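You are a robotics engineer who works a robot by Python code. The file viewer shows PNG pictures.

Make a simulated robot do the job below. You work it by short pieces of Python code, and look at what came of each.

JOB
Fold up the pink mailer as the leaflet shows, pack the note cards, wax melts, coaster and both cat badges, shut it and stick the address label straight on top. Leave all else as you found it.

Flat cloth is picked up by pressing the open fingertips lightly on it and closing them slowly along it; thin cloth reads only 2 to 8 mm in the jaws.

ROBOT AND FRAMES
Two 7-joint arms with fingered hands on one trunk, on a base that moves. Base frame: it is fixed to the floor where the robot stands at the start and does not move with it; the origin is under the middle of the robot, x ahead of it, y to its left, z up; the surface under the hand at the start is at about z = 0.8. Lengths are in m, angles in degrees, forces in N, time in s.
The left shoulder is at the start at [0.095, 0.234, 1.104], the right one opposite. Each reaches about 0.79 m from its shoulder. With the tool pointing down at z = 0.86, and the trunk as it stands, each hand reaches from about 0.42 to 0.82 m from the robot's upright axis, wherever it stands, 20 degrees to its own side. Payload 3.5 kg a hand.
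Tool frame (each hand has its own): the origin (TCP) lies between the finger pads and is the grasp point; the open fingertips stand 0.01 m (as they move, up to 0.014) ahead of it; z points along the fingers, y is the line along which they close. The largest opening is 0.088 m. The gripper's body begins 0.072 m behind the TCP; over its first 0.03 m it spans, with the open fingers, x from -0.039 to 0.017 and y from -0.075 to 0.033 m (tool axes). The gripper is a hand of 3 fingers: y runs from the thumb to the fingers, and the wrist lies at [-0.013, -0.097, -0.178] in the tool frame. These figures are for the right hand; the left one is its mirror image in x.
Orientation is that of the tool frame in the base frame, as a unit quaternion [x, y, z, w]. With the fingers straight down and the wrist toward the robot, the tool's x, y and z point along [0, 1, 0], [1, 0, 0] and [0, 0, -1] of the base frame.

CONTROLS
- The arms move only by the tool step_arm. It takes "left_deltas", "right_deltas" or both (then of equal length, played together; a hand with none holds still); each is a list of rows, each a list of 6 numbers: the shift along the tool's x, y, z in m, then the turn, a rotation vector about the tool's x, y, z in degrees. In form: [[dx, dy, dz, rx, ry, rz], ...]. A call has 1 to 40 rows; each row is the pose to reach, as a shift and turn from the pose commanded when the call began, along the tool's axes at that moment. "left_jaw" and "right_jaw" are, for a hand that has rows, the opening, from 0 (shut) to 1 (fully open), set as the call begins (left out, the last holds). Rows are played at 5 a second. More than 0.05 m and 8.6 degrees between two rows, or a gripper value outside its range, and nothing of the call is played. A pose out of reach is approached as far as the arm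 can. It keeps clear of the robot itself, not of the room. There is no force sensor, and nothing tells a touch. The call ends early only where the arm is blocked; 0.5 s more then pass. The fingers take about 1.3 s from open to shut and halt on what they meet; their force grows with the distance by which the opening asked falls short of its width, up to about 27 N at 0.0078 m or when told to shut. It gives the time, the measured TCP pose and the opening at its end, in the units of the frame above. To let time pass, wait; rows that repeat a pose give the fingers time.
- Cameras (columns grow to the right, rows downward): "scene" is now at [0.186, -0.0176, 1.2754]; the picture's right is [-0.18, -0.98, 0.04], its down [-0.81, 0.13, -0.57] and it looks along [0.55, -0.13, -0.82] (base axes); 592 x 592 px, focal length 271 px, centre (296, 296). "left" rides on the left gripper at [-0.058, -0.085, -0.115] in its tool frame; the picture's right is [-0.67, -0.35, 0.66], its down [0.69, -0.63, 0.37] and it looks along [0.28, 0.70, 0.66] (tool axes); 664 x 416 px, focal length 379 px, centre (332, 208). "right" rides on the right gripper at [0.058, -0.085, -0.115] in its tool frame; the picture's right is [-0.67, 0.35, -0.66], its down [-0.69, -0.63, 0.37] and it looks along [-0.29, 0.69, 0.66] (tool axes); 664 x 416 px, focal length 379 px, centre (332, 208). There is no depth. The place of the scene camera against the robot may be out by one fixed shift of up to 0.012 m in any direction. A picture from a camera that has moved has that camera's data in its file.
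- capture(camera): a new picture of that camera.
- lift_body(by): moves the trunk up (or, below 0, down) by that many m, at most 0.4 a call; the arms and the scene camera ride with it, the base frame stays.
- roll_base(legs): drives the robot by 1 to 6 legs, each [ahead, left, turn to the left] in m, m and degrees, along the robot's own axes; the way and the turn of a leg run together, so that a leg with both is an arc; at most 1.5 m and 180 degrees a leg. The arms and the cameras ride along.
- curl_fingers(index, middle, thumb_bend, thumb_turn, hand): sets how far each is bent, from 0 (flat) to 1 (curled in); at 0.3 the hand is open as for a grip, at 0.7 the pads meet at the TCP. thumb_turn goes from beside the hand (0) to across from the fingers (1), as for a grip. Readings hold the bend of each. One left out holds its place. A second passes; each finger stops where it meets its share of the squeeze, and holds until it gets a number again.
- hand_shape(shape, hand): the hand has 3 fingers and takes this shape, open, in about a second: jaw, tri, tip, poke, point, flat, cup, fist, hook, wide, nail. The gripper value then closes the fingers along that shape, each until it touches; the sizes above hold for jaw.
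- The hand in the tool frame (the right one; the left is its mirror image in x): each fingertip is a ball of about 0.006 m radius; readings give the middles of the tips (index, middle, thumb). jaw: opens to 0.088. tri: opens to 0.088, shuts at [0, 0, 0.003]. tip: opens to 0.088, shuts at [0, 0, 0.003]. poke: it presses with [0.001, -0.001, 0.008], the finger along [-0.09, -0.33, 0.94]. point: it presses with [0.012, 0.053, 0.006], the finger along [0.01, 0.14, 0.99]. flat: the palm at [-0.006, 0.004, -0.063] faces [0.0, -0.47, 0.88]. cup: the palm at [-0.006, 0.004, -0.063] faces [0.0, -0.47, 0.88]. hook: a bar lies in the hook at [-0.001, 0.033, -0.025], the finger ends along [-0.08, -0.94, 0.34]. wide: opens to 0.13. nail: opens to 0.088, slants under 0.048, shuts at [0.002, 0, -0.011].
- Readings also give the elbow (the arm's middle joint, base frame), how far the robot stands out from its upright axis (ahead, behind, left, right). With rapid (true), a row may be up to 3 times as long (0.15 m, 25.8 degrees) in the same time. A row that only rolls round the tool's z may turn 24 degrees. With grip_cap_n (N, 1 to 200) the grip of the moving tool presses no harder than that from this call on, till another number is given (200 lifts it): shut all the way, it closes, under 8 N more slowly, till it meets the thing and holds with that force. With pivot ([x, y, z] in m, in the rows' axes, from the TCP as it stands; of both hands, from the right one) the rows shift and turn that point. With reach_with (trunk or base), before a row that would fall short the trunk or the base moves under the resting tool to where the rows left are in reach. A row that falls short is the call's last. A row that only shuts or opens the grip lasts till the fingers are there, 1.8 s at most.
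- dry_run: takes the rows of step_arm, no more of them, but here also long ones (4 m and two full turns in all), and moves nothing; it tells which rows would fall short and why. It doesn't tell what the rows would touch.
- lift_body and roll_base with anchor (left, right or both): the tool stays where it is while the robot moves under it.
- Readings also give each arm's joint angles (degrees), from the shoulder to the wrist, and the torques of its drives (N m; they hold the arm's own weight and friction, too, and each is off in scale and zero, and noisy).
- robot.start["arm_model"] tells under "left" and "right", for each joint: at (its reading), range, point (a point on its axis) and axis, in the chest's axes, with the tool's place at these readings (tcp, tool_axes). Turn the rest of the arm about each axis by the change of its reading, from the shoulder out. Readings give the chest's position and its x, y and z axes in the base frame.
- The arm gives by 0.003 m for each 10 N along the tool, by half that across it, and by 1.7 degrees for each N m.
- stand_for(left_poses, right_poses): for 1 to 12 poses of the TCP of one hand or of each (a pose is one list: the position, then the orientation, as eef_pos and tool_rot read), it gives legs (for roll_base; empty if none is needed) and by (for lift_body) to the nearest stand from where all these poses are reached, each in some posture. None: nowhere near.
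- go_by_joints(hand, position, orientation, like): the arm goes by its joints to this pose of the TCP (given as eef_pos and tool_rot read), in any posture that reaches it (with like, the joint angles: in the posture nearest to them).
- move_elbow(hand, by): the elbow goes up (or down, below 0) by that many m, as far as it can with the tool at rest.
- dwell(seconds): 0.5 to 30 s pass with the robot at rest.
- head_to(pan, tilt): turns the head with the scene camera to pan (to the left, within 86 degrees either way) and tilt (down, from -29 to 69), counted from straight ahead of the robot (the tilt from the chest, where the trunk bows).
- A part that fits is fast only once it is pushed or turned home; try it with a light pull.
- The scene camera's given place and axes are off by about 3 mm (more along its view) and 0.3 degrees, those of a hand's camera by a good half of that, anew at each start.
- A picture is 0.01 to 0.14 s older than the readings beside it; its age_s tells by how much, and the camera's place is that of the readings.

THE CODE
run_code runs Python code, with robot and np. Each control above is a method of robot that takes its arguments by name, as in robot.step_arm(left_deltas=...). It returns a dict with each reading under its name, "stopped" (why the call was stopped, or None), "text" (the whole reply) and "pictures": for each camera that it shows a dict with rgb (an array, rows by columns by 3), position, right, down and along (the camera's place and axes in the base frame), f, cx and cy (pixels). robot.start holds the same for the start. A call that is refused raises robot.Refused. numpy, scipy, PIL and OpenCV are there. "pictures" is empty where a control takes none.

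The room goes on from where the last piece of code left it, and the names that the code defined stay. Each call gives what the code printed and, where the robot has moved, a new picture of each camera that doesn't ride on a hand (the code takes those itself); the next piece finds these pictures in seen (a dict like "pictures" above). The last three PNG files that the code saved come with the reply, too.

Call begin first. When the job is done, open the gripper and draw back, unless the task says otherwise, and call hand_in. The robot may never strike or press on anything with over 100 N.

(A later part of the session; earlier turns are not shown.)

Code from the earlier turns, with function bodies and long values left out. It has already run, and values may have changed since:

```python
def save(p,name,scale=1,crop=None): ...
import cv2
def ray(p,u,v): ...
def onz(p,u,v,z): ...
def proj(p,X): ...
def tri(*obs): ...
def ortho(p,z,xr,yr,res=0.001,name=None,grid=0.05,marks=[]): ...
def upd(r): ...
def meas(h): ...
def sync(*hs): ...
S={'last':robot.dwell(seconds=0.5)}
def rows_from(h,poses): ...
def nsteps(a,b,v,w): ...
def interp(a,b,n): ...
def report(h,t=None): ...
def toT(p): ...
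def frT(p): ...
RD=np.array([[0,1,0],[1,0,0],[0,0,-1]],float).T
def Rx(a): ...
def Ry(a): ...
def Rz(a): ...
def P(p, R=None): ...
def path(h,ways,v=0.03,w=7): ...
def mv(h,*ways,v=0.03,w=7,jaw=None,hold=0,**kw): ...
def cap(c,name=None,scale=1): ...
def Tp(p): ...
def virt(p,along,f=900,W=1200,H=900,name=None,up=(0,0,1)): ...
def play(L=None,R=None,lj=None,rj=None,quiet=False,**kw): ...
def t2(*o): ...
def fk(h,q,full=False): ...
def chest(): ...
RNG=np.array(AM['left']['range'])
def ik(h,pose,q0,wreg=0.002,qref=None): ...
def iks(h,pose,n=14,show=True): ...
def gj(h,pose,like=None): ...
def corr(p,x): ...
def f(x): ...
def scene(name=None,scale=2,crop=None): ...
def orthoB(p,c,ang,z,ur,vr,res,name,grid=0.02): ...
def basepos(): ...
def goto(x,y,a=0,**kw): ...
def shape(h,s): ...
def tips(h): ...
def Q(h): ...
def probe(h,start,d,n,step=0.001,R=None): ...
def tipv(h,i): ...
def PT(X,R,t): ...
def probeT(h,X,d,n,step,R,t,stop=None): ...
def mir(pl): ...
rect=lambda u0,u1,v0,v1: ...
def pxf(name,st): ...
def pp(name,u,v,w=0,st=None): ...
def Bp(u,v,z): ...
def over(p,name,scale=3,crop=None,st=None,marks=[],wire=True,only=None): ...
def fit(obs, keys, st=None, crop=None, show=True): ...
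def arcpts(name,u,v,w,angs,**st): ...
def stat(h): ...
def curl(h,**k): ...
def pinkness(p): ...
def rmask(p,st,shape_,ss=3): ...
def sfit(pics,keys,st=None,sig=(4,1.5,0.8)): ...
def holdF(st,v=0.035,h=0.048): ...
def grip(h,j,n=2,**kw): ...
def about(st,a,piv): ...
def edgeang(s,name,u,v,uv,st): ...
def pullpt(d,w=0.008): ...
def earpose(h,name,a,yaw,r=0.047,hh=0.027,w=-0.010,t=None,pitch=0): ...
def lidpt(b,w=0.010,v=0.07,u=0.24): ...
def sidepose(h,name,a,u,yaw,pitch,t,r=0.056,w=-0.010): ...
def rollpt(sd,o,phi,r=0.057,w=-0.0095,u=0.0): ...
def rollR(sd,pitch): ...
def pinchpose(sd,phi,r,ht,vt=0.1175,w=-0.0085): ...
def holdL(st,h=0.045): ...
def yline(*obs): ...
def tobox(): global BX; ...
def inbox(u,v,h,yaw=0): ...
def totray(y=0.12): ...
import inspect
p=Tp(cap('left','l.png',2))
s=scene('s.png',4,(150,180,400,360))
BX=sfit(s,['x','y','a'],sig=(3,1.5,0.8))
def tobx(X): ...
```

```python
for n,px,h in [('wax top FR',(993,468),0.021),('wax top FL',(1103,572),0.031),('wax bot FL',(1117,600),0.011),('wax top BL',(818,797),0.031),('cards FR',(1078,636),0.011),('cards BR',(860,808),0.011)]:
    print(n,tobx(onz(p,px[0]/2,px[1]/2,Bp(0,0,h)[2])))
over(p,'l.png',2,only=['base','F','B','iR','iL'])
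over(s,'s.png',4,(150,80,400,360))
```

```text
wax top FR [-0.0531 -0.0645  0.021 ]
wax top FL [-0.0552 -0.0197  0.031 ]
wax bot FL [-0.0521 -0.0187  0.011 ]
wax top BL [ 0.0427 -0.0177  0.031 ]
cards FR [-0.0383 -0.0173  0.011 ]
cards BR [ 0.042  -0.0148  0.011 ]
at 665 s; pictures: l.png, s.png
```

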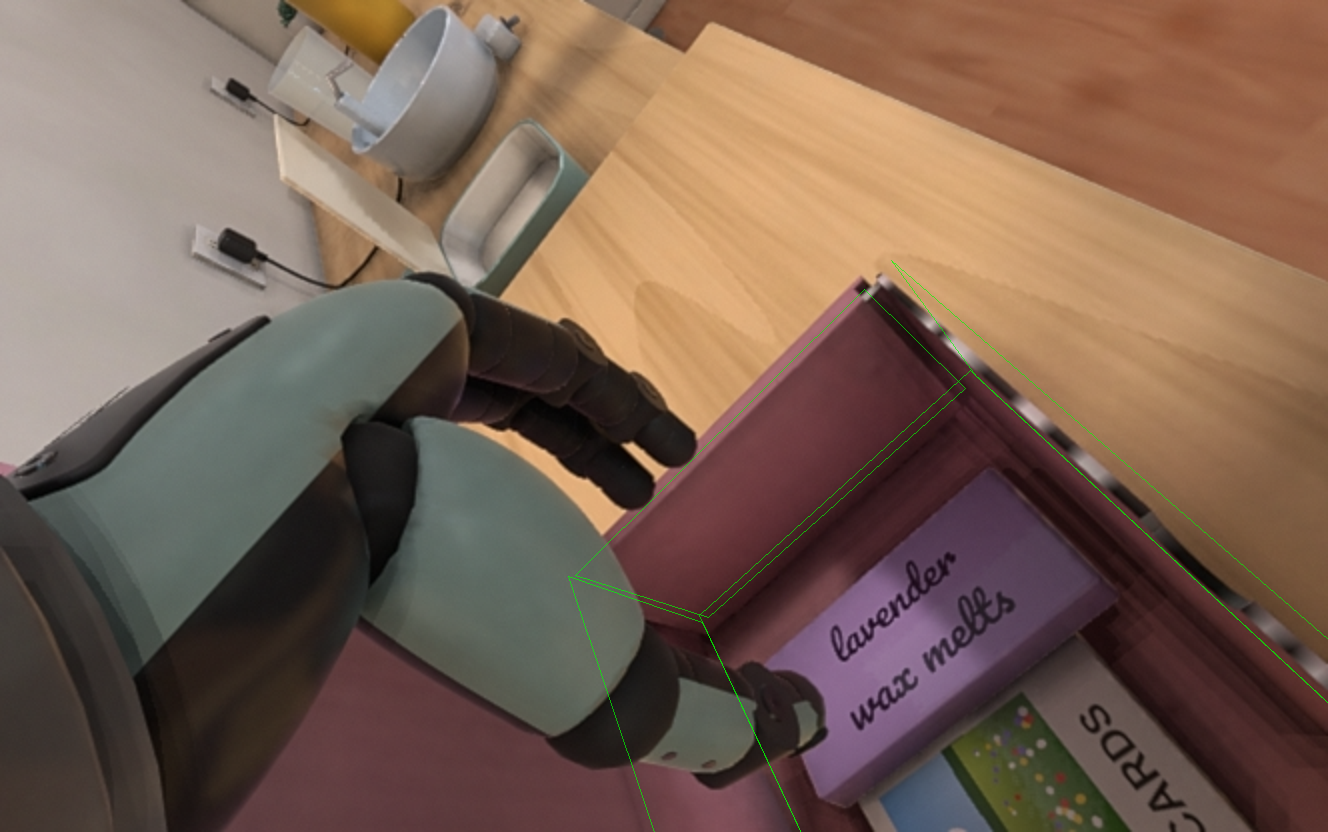

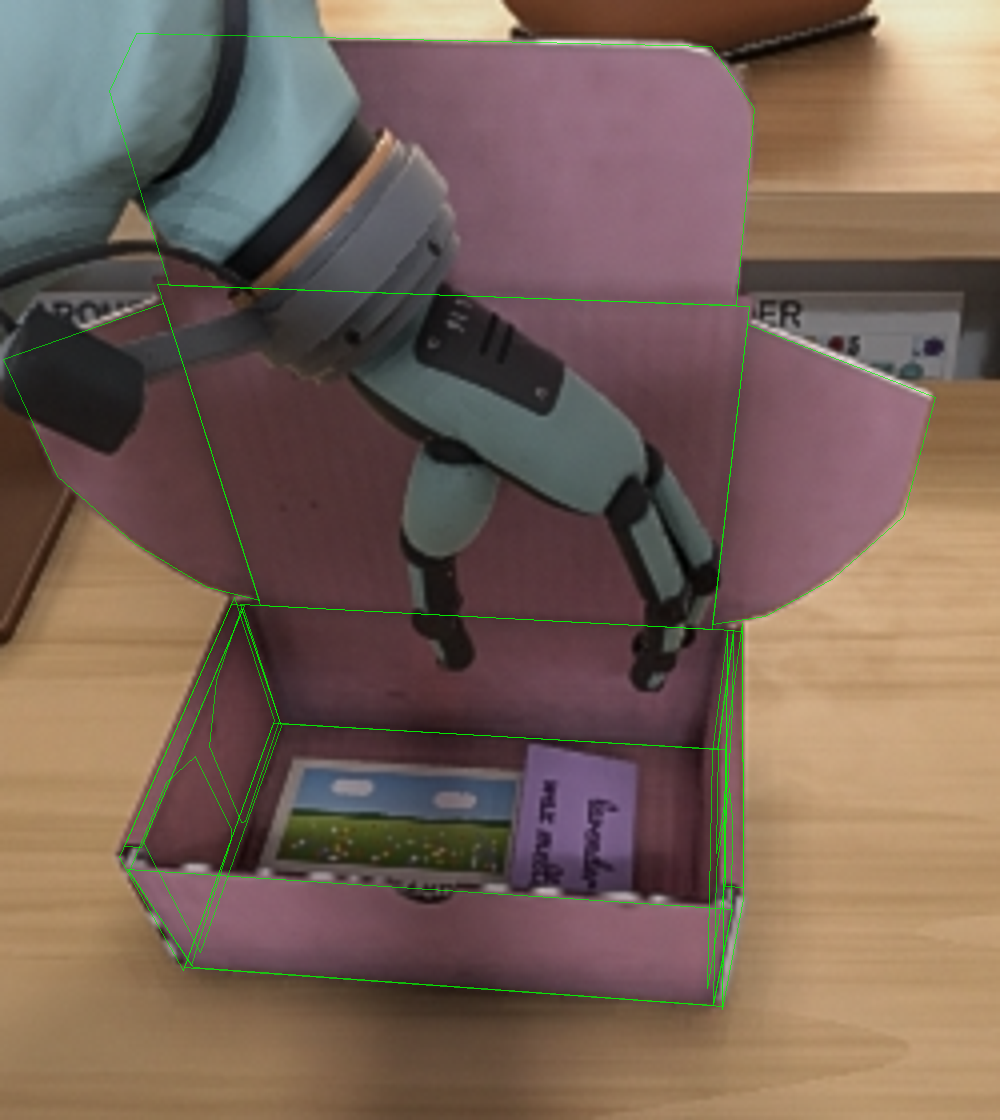

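```python
mv('left',inbox(-0.006,0.012,0.09,-90),v=0.025,jaw=0.05)
mv('left',inbox(-0.006,0.012,0.029,-90),v=0.015)
mv('left',inbox(-0.006,-0.016,0.029,-90),v=0.004,hold=1)
p=Tp(cap('left','l0.png',2))
mv('left',inbox(-0.006,-0.005,0.04,-90),inbox(-0.01,0.0,0.125,-90),v=0.02)
p=Tp(cap('left','l.png',2))
s=scene('s.png',4,(150,180,400,360))
```

```text
left T-pos [ 0.6215 -0.0825  0.8874] err(T,mm) [ 1.9  1.4 -1.3] ang 0.4 open 0.0068
left T-pos [ 0.619  -0.0838  0.8287] err(T,mm) [-0.7  0.1  1. ] ang 0.3 open 0.0036
left T-pos [ 0.6168 -0.1121  0.8275] err(T,mm) [-0.3 -0.3 -0.2] ang 0.3 open 0.0036
left T-pos [ 0.6145 -0.0958  0.9243] err(T,mm) [-0.1 -0.2  0.6] ang 0.3 open 0.0036
at 671 s; pictures: scene, l0.png, l.png, s.png
```

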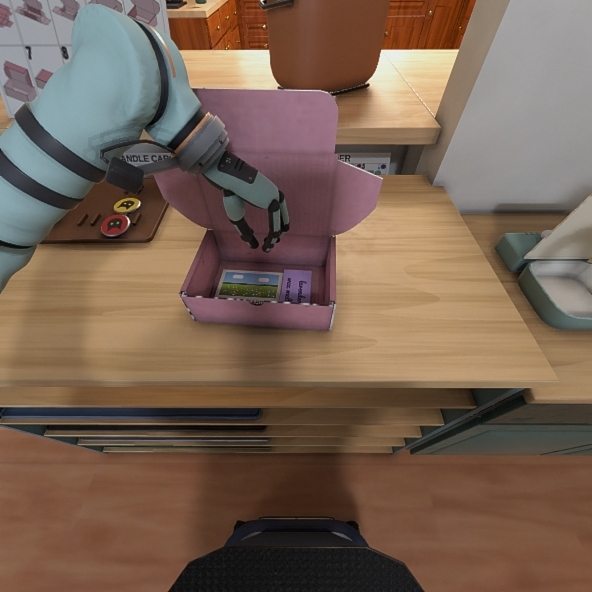

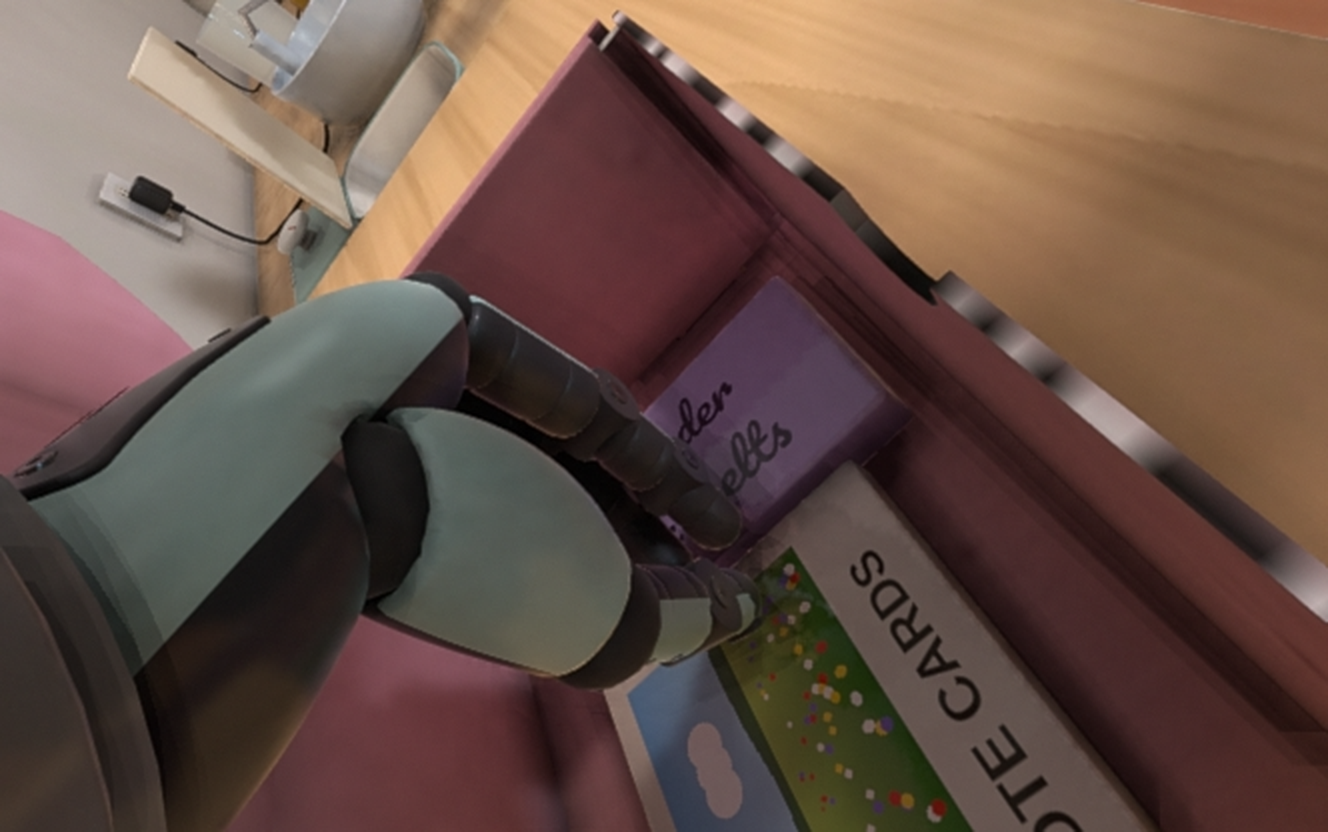

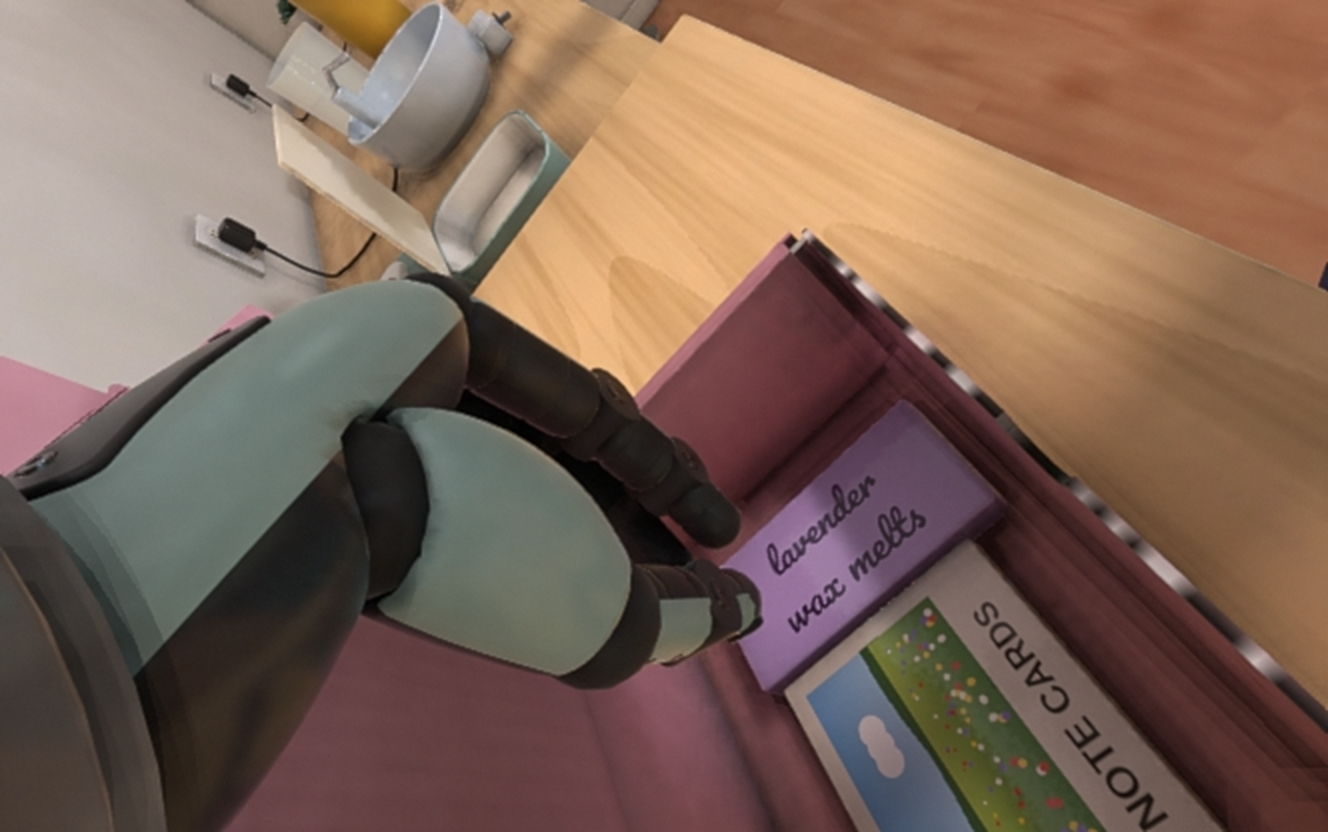

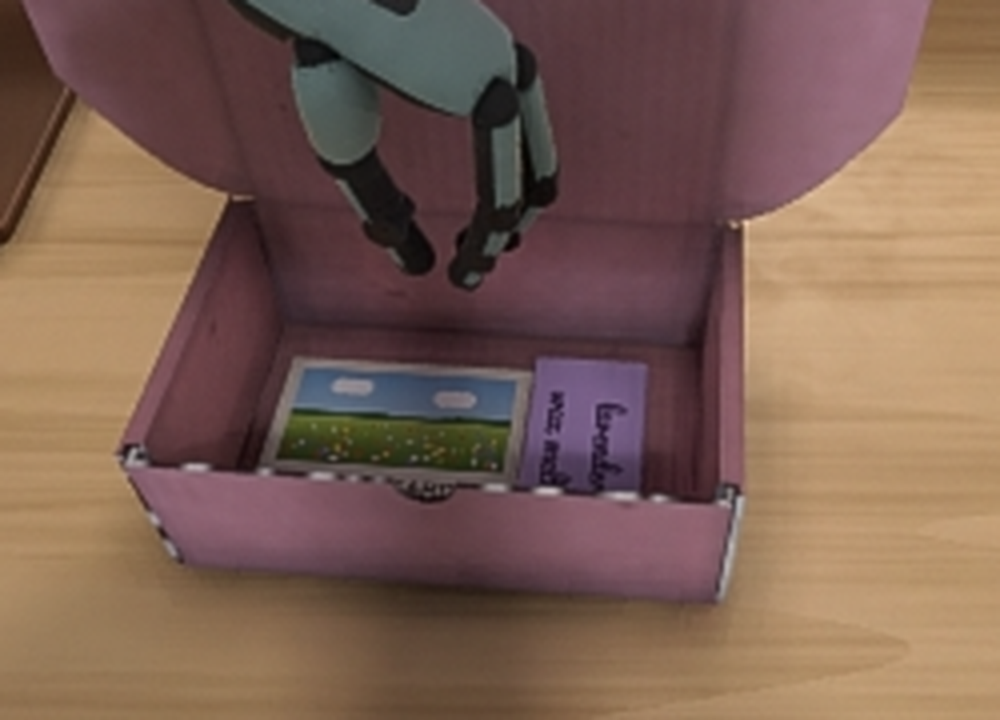

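```python
mv('left',P([0.57,0.05,0.95],Rz(-5)@RD),v=0.025)
totray(0.16)
shape('left','wide')
mv('left',P([0.78,0.40,0.93],Rz(0)@RD),v=0.03,jaw=0.85)
c1=Tp(cap('left','l.png',2))
s=scene('s.png',2)
stat('left');print(Q('left'))
```

```text
left T-pos [0.5702 0.0518 0.951 ] err(T,mm) [0.2 1.8 1. ] ang 0.4 open 0.0036
base [0.1955 0.1653 0.    ] None
left T-pos [0.7761 0.4005 0.9295] err(T,mm) [-3.9  0.5 -0.5] ang 0.0 open 0.1141
left T-pos [0.7761 0.4005 0.9295] err(T,mm) [-3.9  0.5 -0.5] ang 0.0 open 0.1141
   tips  [[0.8343, 0.396, 0.9336], [0.8372, 0.4103, 0.9328], [0.7146, 0.4003, 0.9356]] [0.24, 0.23, 0.0, 1.0] [9.15, 7.1, 6.02, -1.15, -0.16, 0.2, 0.04]
[86.7, 80.0, -45.5, 116.1, 100.8, -99.6, 88.0]
at 679 s; pictures: scene, l.png, s.png
```

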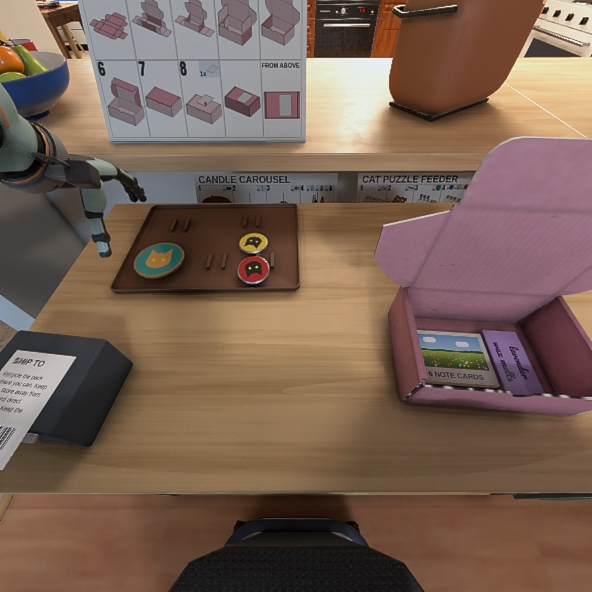

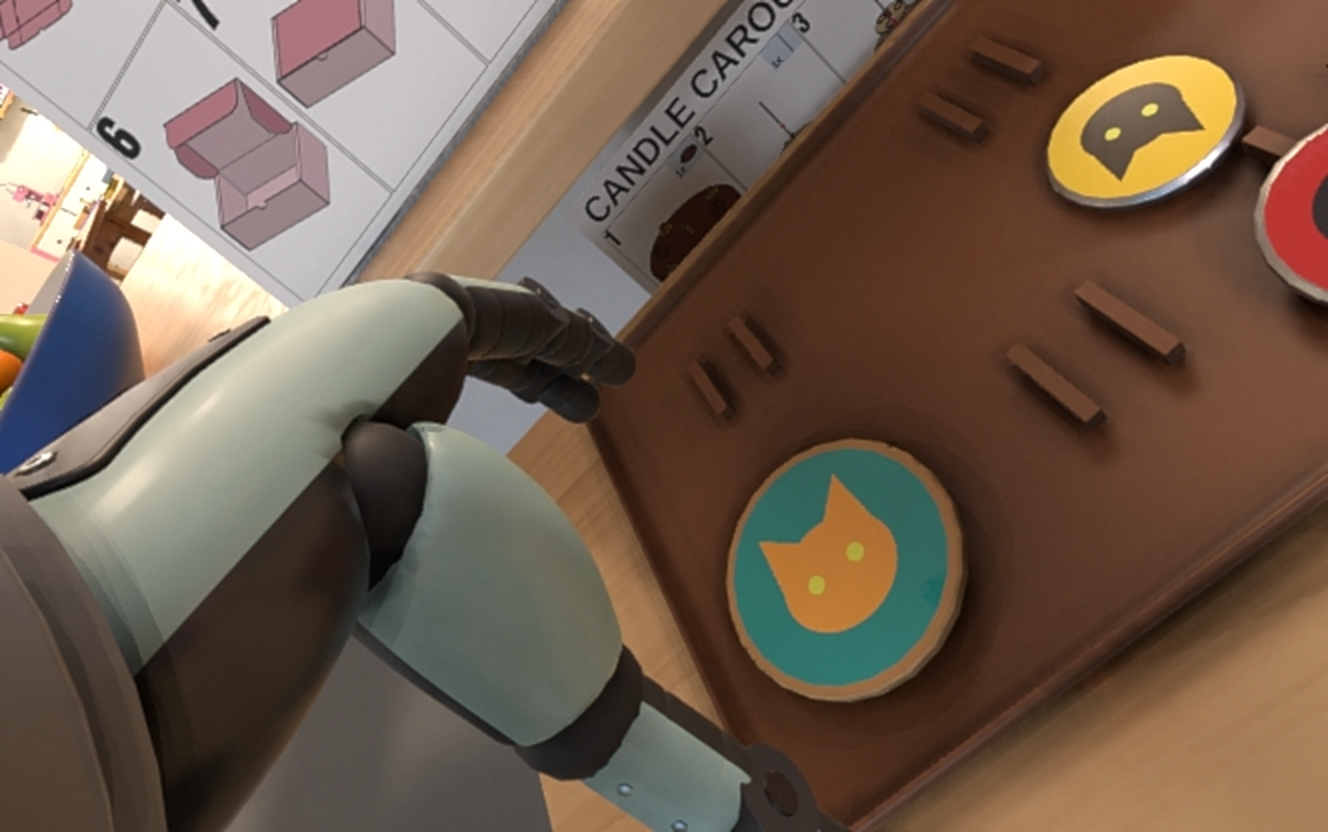

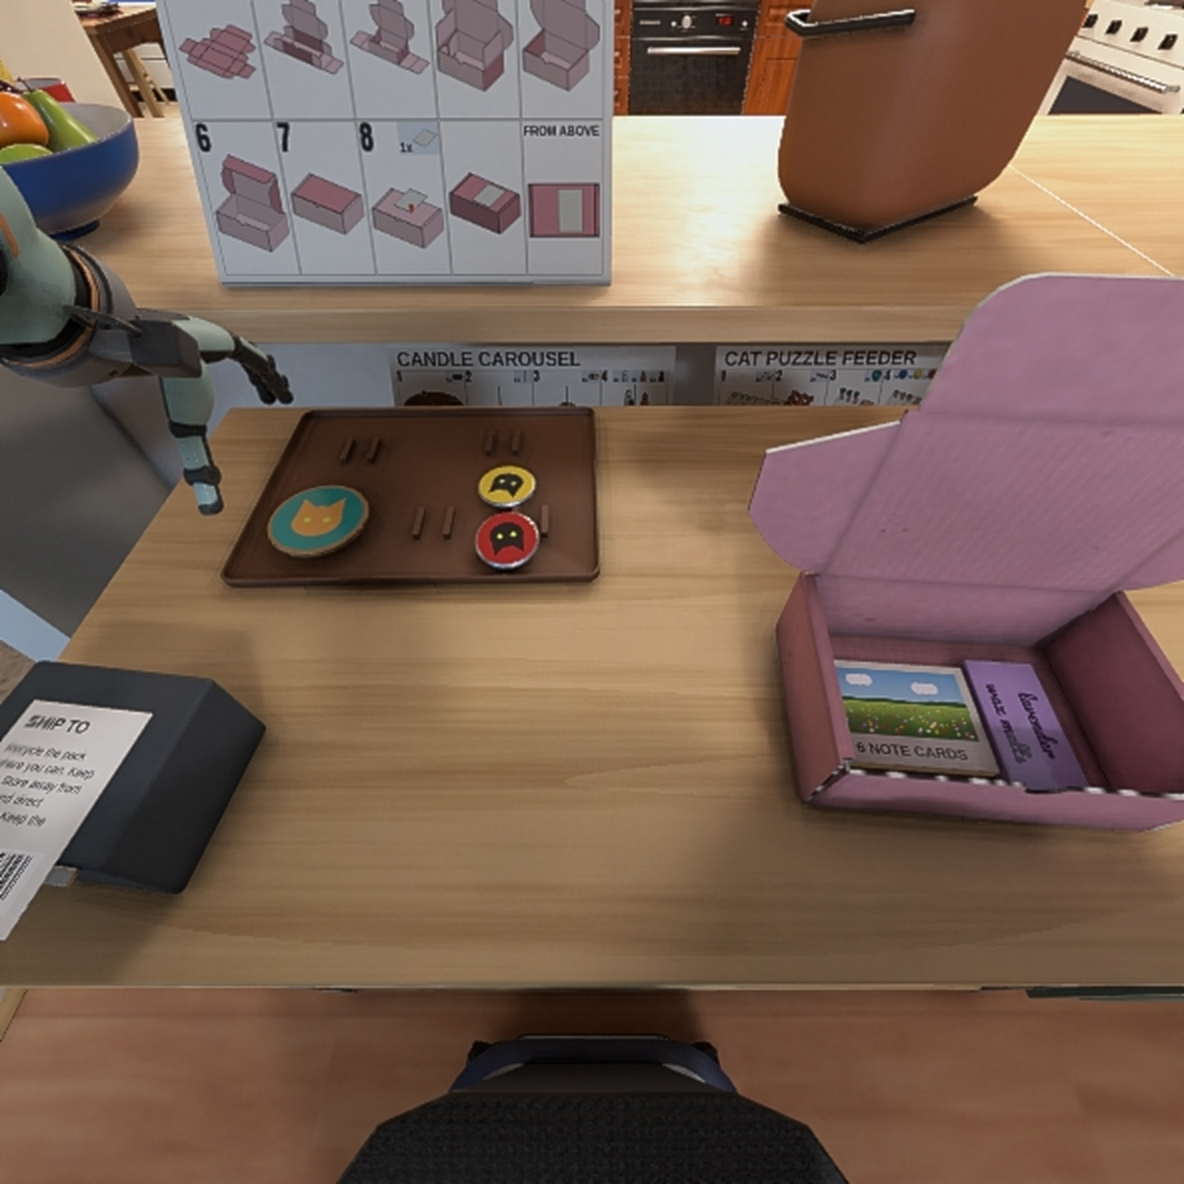

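```python
print([j['range'] for j in robot.start['arm_model']['left']['joints']] if 'joints' in robot.start['arm_model']['left'] else robot.start['arm_model']['left'].keys())
def circ(p,z,mask):
    cs,_=cv2.findContours(mask.astype(np.uint8),cv2.RETR_EXTERNAL,cv2.CHAIN_APPROX_NONE)
    c=max(cs,key=cv2.contourArea)[:,0,:]+0.5
    X=np.array([onz(p,u,v,z)[:2] for u,v in c])
    A=np.c_[2*X,np.ones(len(X))]; sol=np.linalg.lstsq(A,(X**2).sum(1),rcond=None)[0]
    r=np.sqrt(sol[2]+sol[0]**2+sol[1]**2); return np.round(sol[:2],4),round(r,4),round(np.std(np.linalg.norm(X-sol[:2],axis=1)),4)
def teal(p):
    a=p['rgb'].astype(float); return (a[...,1]>a[...,0]*1.6)&(a[...,2]>a[...,0]*1.4)&(a[...,1]>70)&(a[...,1]>a[...,2]*0.95)
for z in (0.815,0.819,0.823):
    print(z,circ(c1,z,teal(c1)),circ(s,z,teal(s)))
ortho(c1,0.819,(0.74,0.90),(0.33,0.49),0.0002,'o.png',0.02)
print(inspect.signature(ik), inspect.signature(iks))
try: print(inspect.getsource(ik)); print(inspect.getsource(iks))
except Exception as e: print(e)
```

```text
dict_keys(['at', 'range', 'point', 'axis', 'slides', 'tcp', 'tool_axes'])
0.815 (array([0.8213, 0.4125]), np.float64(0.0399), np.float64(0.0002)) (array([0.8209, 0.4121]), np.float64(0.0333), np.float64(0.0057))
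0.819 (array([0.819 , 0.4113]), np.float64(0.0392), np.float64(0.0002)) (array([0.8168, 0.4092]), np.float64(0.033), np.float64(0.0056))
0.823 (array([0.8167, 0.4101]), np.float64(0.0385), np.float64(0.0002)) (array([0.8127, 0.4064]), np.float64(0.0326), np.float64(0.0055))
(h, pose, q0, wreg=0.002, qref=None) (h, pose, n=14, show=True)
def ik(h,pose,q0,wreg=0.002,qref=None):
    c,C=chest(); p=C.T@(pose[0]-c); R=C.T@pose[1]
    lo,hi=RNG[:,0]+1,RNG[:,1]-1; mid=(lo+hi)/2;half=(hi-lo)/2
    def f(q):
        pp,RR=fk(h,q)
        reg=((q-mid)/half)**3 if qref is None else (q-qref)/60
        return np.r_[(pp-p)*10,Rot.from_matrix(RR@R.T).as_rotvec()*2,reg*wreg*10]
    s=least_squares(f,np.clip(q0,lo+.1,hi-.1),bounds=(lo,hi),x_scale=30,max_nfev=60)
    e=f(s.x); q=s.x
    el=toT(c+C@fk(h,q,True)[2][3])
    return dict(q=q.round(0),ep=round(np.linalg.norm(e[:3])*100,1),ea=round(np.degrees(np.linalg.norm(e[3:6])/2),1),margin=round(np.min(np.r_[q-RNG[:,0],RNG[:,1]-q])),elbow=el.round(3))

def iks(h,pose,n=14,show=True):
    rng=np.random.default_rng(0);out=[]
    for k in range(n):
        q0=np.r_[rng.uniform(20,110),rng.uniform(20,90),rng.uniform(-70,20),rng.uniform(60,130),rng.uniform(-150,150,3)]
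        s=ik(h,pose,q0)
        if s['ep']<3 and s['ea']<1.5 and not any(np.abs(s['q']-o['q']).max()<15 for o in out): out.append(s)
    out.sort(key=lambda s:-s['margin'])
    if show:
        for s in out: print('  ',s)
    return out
at 679 s; pictures: o.png
```

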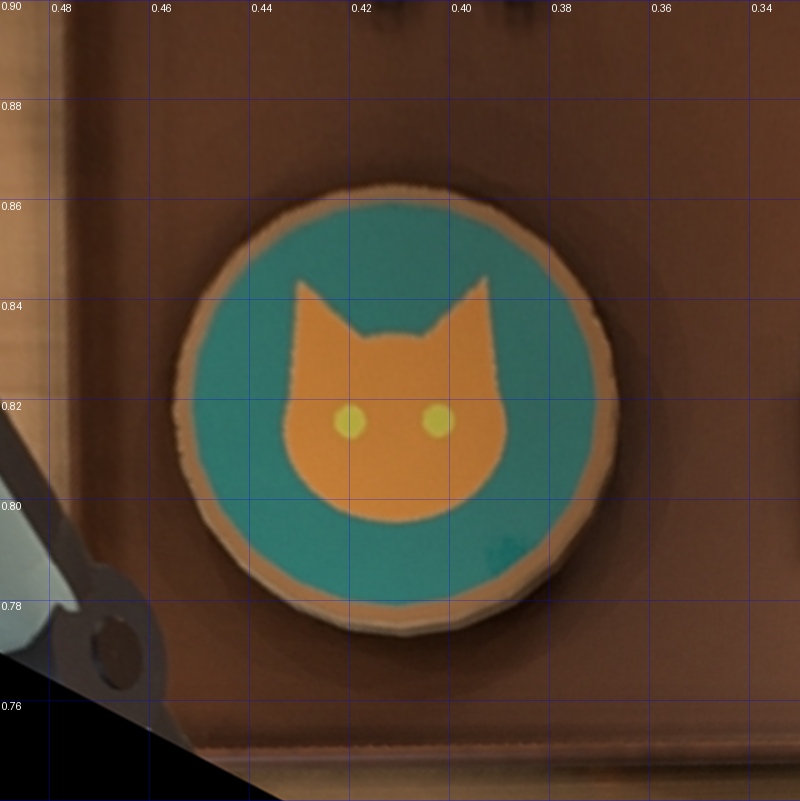

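```python
print(RNG.T)
q=np.array(Q('left'))
for yaw in (0,10,-10,20):
  for pit in (0,):
    print(yaw,ik('left',P([0.820,0.412,0.815],Rz(yaw)@Ry(pit)@RD),q,qref=q), ik('left',P([0.820,0.412,0.88],Rz(yaw)@Ry(pit)@RD),q,qref=q))
r=robot.dry_run(left_deltas=rows_from('left',[P([0.82,0.412,0.87]),P([0.82,0.412,0.815])]));print(r['text'])
```

```text
[[ -66.  -23. -147.    2. -164. -164. -172.]
 [ 170.  147.  147.  144.  164.  164.  172.]]
0 {'q': array([ 74.,  72., -49., 107.,  80., -84.,  79.]), 'ep': np.float64(0.0), 'ea': np.float64(0.0), 'margin': 37, 'elbow': array([0.521, 0.628, 0.976])} {'q': array([ 81.,  74., -47., 106.,  90., -92.,  79.]), 'ep': np.float64(0.0), 'ea': np.float64(0.0), 'margin': 38, 'elbow': array([0.525, 0.626, 1.005])}
10 {'q': array([ 77.,  70., -52., 108.,  80., -92.,  94.]), 'ep': np.float64(0.0), 'ea': np.float64(0.0), 'margin': 36, 'elbow': array([0.53 , 0.621, 0.978])} {'q': array([ 84.,  73., -50., 107.,  90., -99.,  94.]), 'ep': np.float64(0.0), 'ea': np.float64(0.0), 'margin': 37, 'elbow': array([0.534, 0.619, 1.01 ])}
-10 {'q': array([ 72.,  73., -47., 106.,  83., -77.,  64.]), 'ep': np.float64(0.0), 'ea': np.float64(0.0), 'margin': 38, 'elbow': array([0.514, 0.633, 0.974])} {'q': array([ 78.,  75., -44., 105.,  93., -86.,  65.]), 'ep': np.float64(0.0), 'ea': np.float64(0.0), 'margin': 39, 'elbow': array([0.519, 0.631, 1.   ])}
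20 {'q': array([  79.,   68.,  -55.,  107.,   81., -101.,  108.]), 'ep': np.float64(0.0), 'ea': np.float64(0.0), 'margin': 37, 'elbow': array([0.541, 0.611, 0.98 ])} {'q': array([  88.,   71.,  -54.,  107.,   92., -107.,  108.]), 'ep': np.float64(0.0), 'ea': np.float64(0.0), 'margin': 37, 'elbow': array([0.544, 0.61 , 1.015])}
every row is in reach
left fingertips at the last pose, as now bent (base frame): [[0.958, 0.13, 0.818], [0.964, 0.143, 0.817], [0.844, 0.171, 0.82]]
at 679 s; pictures: scene
```

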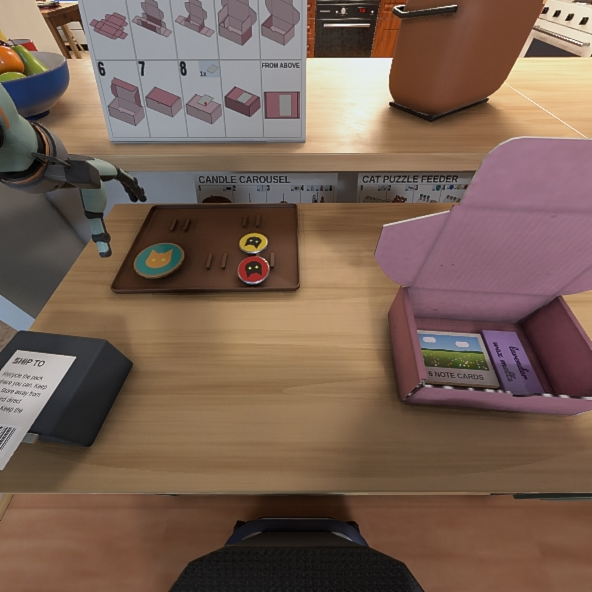

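```python
mv('left',P([0.820,0.411,0.85]),v=0.02,jaw=0.78,hold=2)
stat('left');print(S['last']['left_fingertips'])
c2=Tp(cap('left','l.png',2))
for z in (0.815,0.817,0.819):
    print(z,circ(c1,z,teal(c1)),circ(c2,z,teal(c2)))
s=scene('s.png',5,(60,160,260,320))
```

```text
left T-pos [0.816  0.4125 0.8499] err(T,mm) [-4.   1.5 -0.1] ang 0.1 open 0.1022
left T-pos [0.816  0.4125 0.8499] err(T,mm) [-4.   1.5 -0.1] ang 0.1 open 0.1022
   tips  [[0.871, 0.4081, 0.8523], [0.872, 0.4211, 0.851], [0.7587, 0.4132, 0.8518]] [0.26, 0.26, 0.05, 0.98] [10.22, 8.57, 6.19, 0.11, -0.12, 0.2, 0.02]
[[-0.0044, 0.055, -0.0023], [0.0086, 0.056, -0.001], [0.0006, -0.0573, -0.002]]
0.815 (array([0.8213, 0.4125]), np.float64(0.0399), np.float64(0.0002)) (array([0.8232, 0.4113]), np.float64(0.0393), np.float64(0.0018))
0.817 (array([0.8201, 0.4119]), np.float64(0.0395), np.float64(0.0002)) (array([0.822 , 0.4105]), np.float64(0.0388), np.float64(0.0018))
0.819 (array([0.819 , 0.4113]), np.float64(0.0392), np.float64(0.0002)) (array([0.8208, 0.4098]), np.float64(0.0383), np.float64(0.0018))
at 681 s; pictures: scene, l.png, s.png
```

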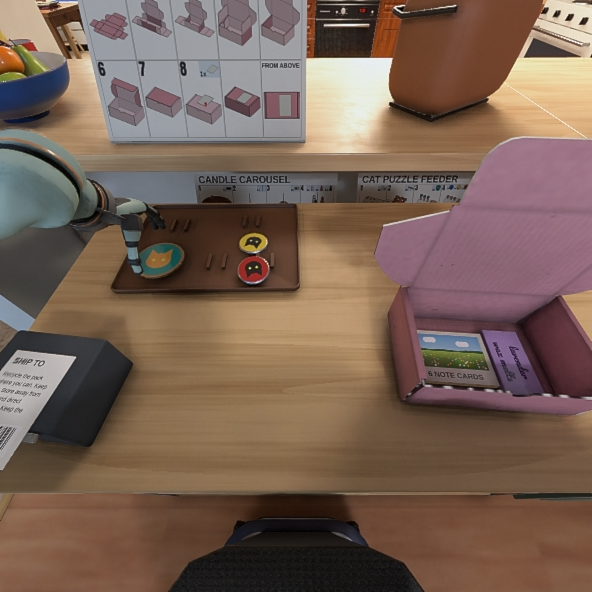

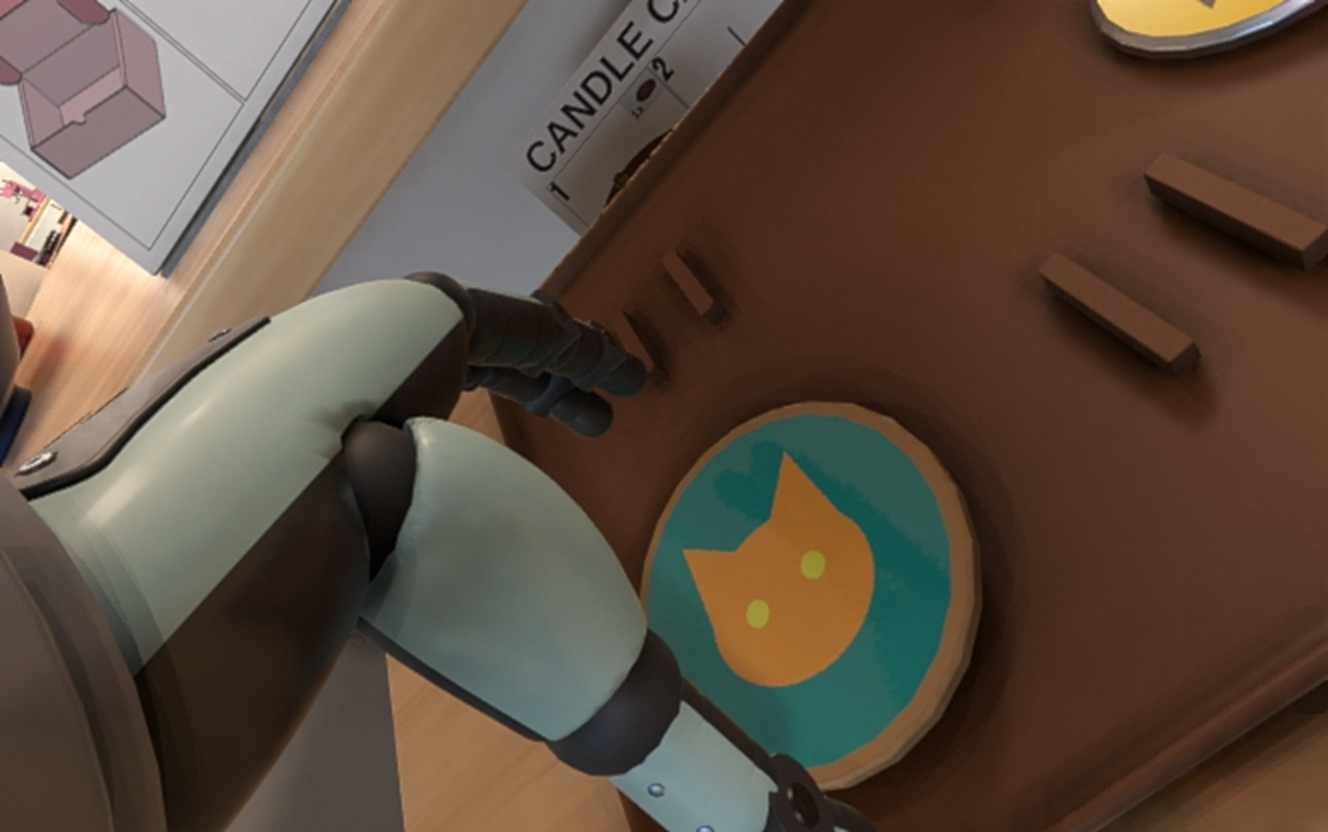

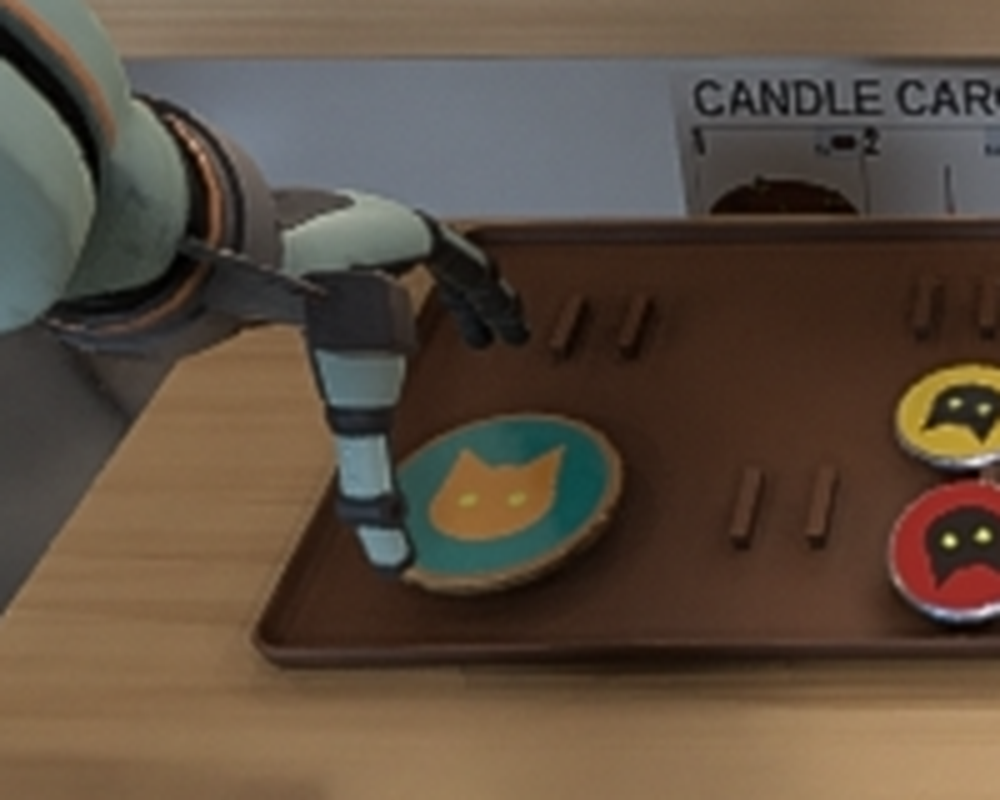

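```python
sync('left')
mv('left',P([0.8213,0.4105,0.83]),v=0.008)
mv('left',P([0.8213,0.4105,0.8152]),v=0.005,hold=1)
stat('left')
c3=Tp(cap('left','l0.png',2))
grip('left',0.5,5,grip_cap_n=7)
stat('left')
mv('left',P([0.8213,0.4105,0.835]),v=0.005,hold=1)
c4=Tp(cap('left','l.png',2))
s=scene('s.png',5,(60,160,260,320))
```

```text
left T-pos [0.8221 0.4104 0.8297] err(T,mm) [ 0.8 -0.1 -0.3] ang 0.1 open 0.1022
left T-pos [0.8228 0.411  0.8151] err(T,mm) [ 1.5  0.5 -0.1] ang 0.1 open 0.1022
left T-pos [0.8228 0.411  0.8151] err(T,mm) [ 1.5  0.5 -0.1] ang 0.1 open 0.1022
   tips  [[0.8778, 0.4065, 0.8173], [0.8788, 0.4195, 0.816], [0.7655, 0.4116, 0.8172]] [0.26, 0.26, 0.06, 0.98] [10.41, 8.35, 6.23, 0.25, -0.1, 0.28, 0.03]
left opening 0.0815 [[-0.0061, 0.0484, 0.0023], [0.0101, 0.0468, 0.0031], [0.0005, -0.0502, 0.0007]]
left T-pos [0.8233 0.4104 0.815 ] err(T,mm) [ 2.  -0.1 -0.2] ang 0.1 open 0.0815
   tips  [[0.8717, 0.4043, 0.8126], [0.8701, 0.4205, 0.8118], [0.7731, 0.4109, 0.8144]] [0.31, 0.33, 0.34, 0.97] [9.55, 7.38, 5.26, 0.29, 0.23, 0.23, -0.02]
left T-pos [0.8226 0.4087 0.8339] err(T,mm) [ 1.3 -1.8 -1.1] ang 0.1 open 0.0811
at 686 s; pictures: scene, l0.png, l.png, s.png
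```

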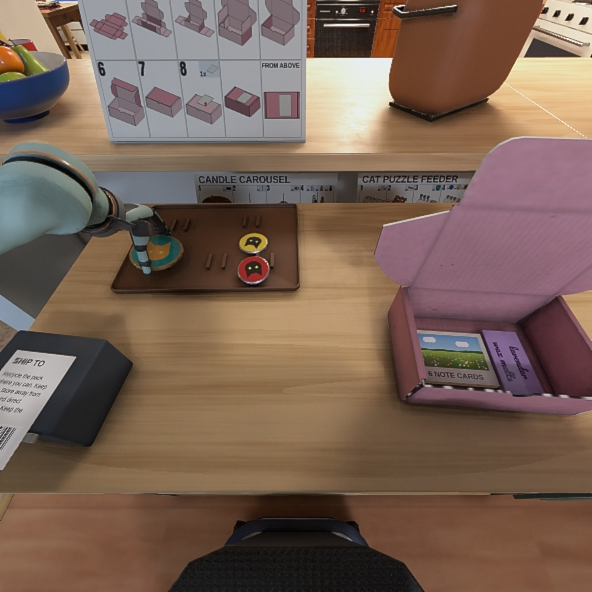

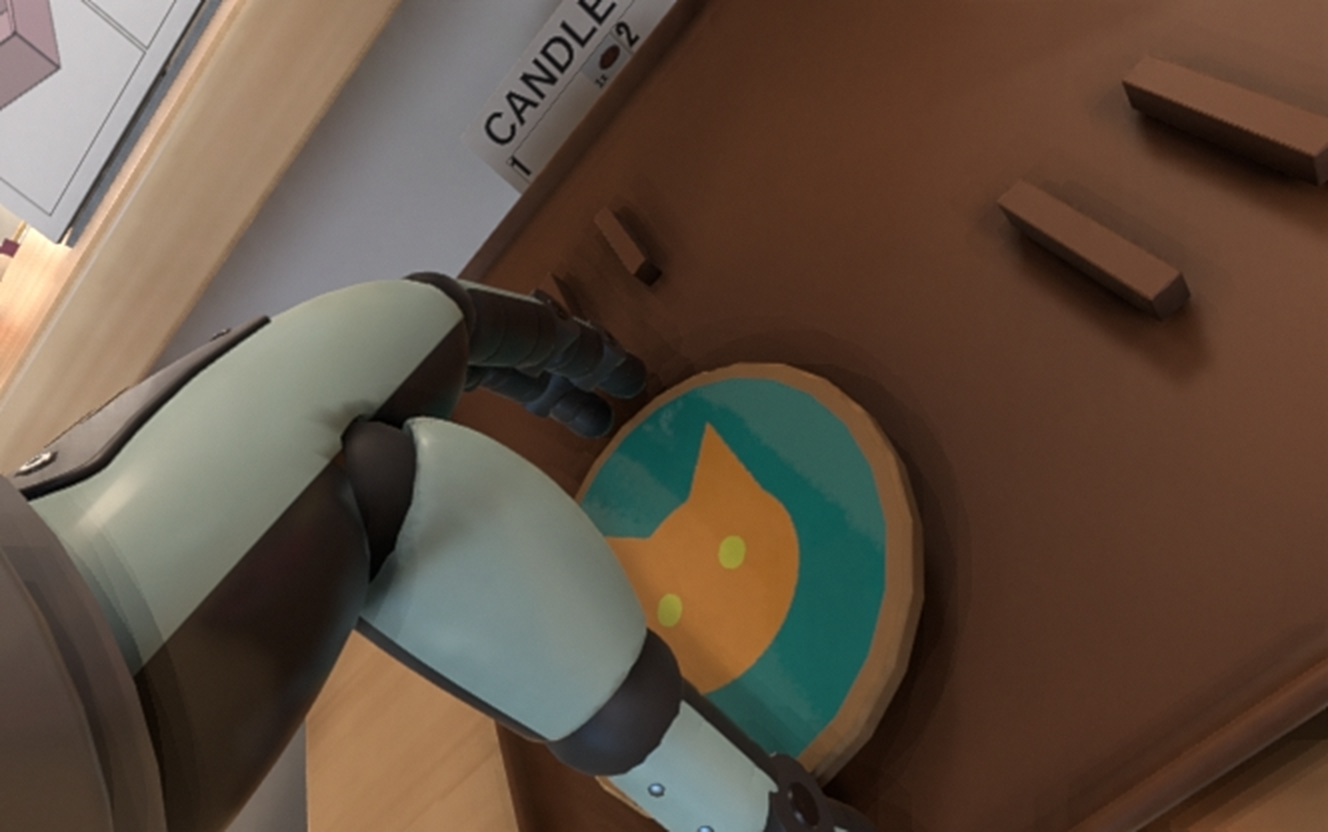

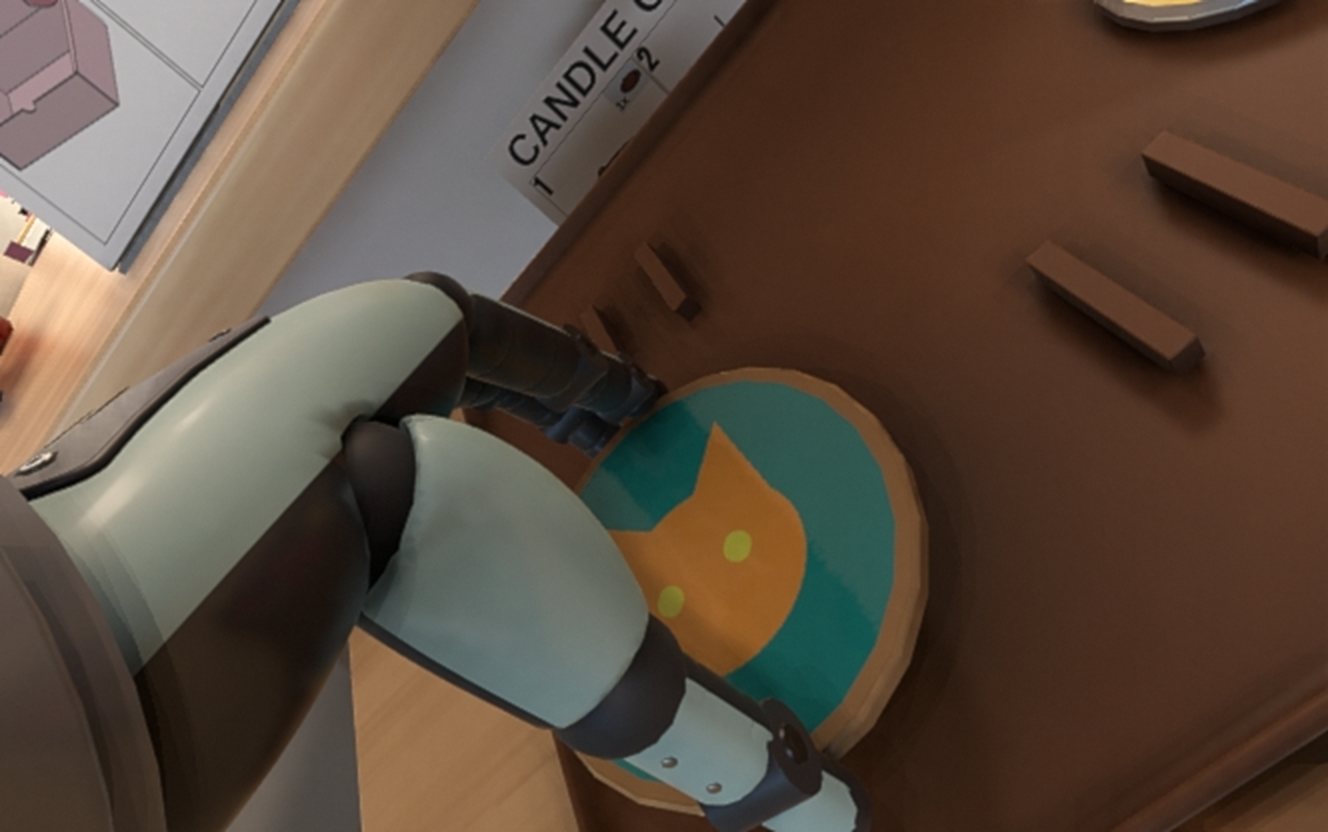

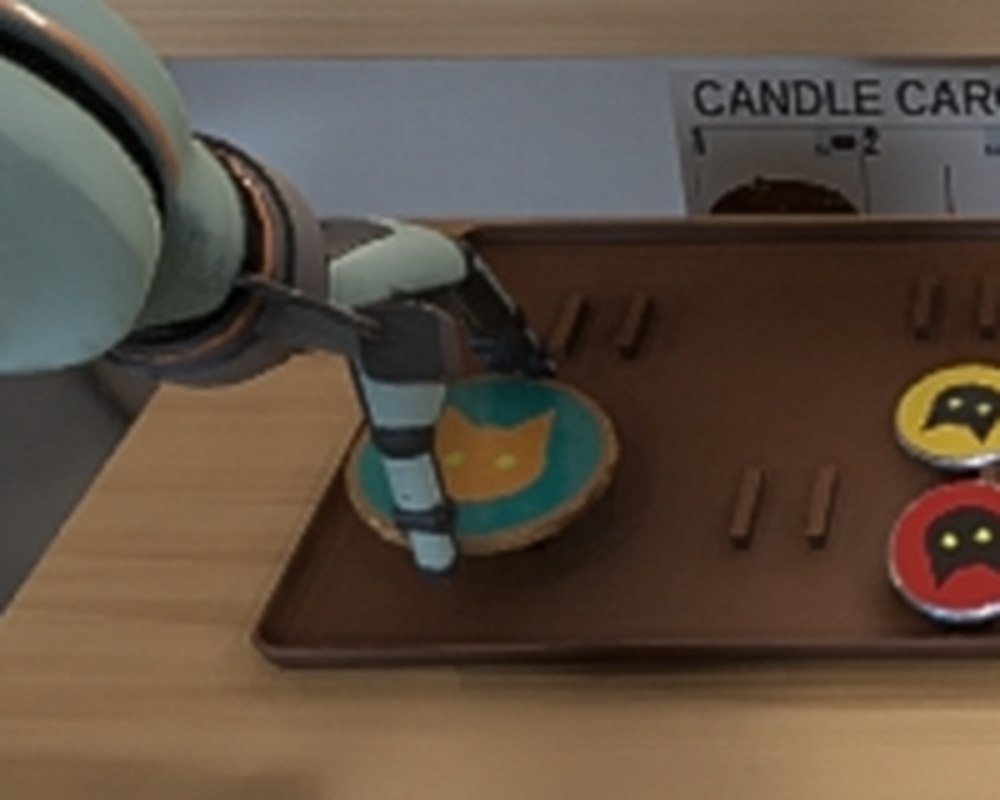

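```python
mv('left',P([0.815,0.405,0.92]),v=0.015)
s=tobox()
sync('left')
mv('left',inbox(0.0,0.035,0.12,0),v=0.015)
stat('left');print(Q('left'))
p=Tp(cap('left','l.png',2))
s=scene('s.png',4,(130,150,400,360))
```

```text
left T-pos [0.8165 0.4039 0.9189] err(T,mm) [ 1.5 -1.1 -1.1] ang 0.1 open 0.081
left T-pos [0.712  0.3292 0.9294] err(T,mm) [ 2.  -0.8 -0.6] ang 0.4 open 0.0858
base [ 0.0714 -0.1456 -0.4   ] None
{'x': 0.6245, 'y': -0.0969, 'a': -4.8}
left T-pos [ 0.6262 -0.0624  0.9188] err(T,mm) [-1.2 -0.4  0.1] ang 0.0 open 0.086
left T-pos [ 0.6262 -0.0624  0.9188] err(T,mm) [-1.2 -0.4  0.1] ang 0.0 open 0.086
   tips  [[0.6744, -0.0715, 0.9163], [0.6733, -0.0569, 0.9156], [0.5773, -0.0581, 0.9167]] [0.31, 0.32, 0.31, 0.98] [11.49, 5.51, 6.1, -0.64, -0.21, 0.15, 0.05]
[101.7, 57.9, -58.4, 117.2, 100.5, -111.5, 111.1]
at 694 s; pictures: scene, l.png, s.png
```

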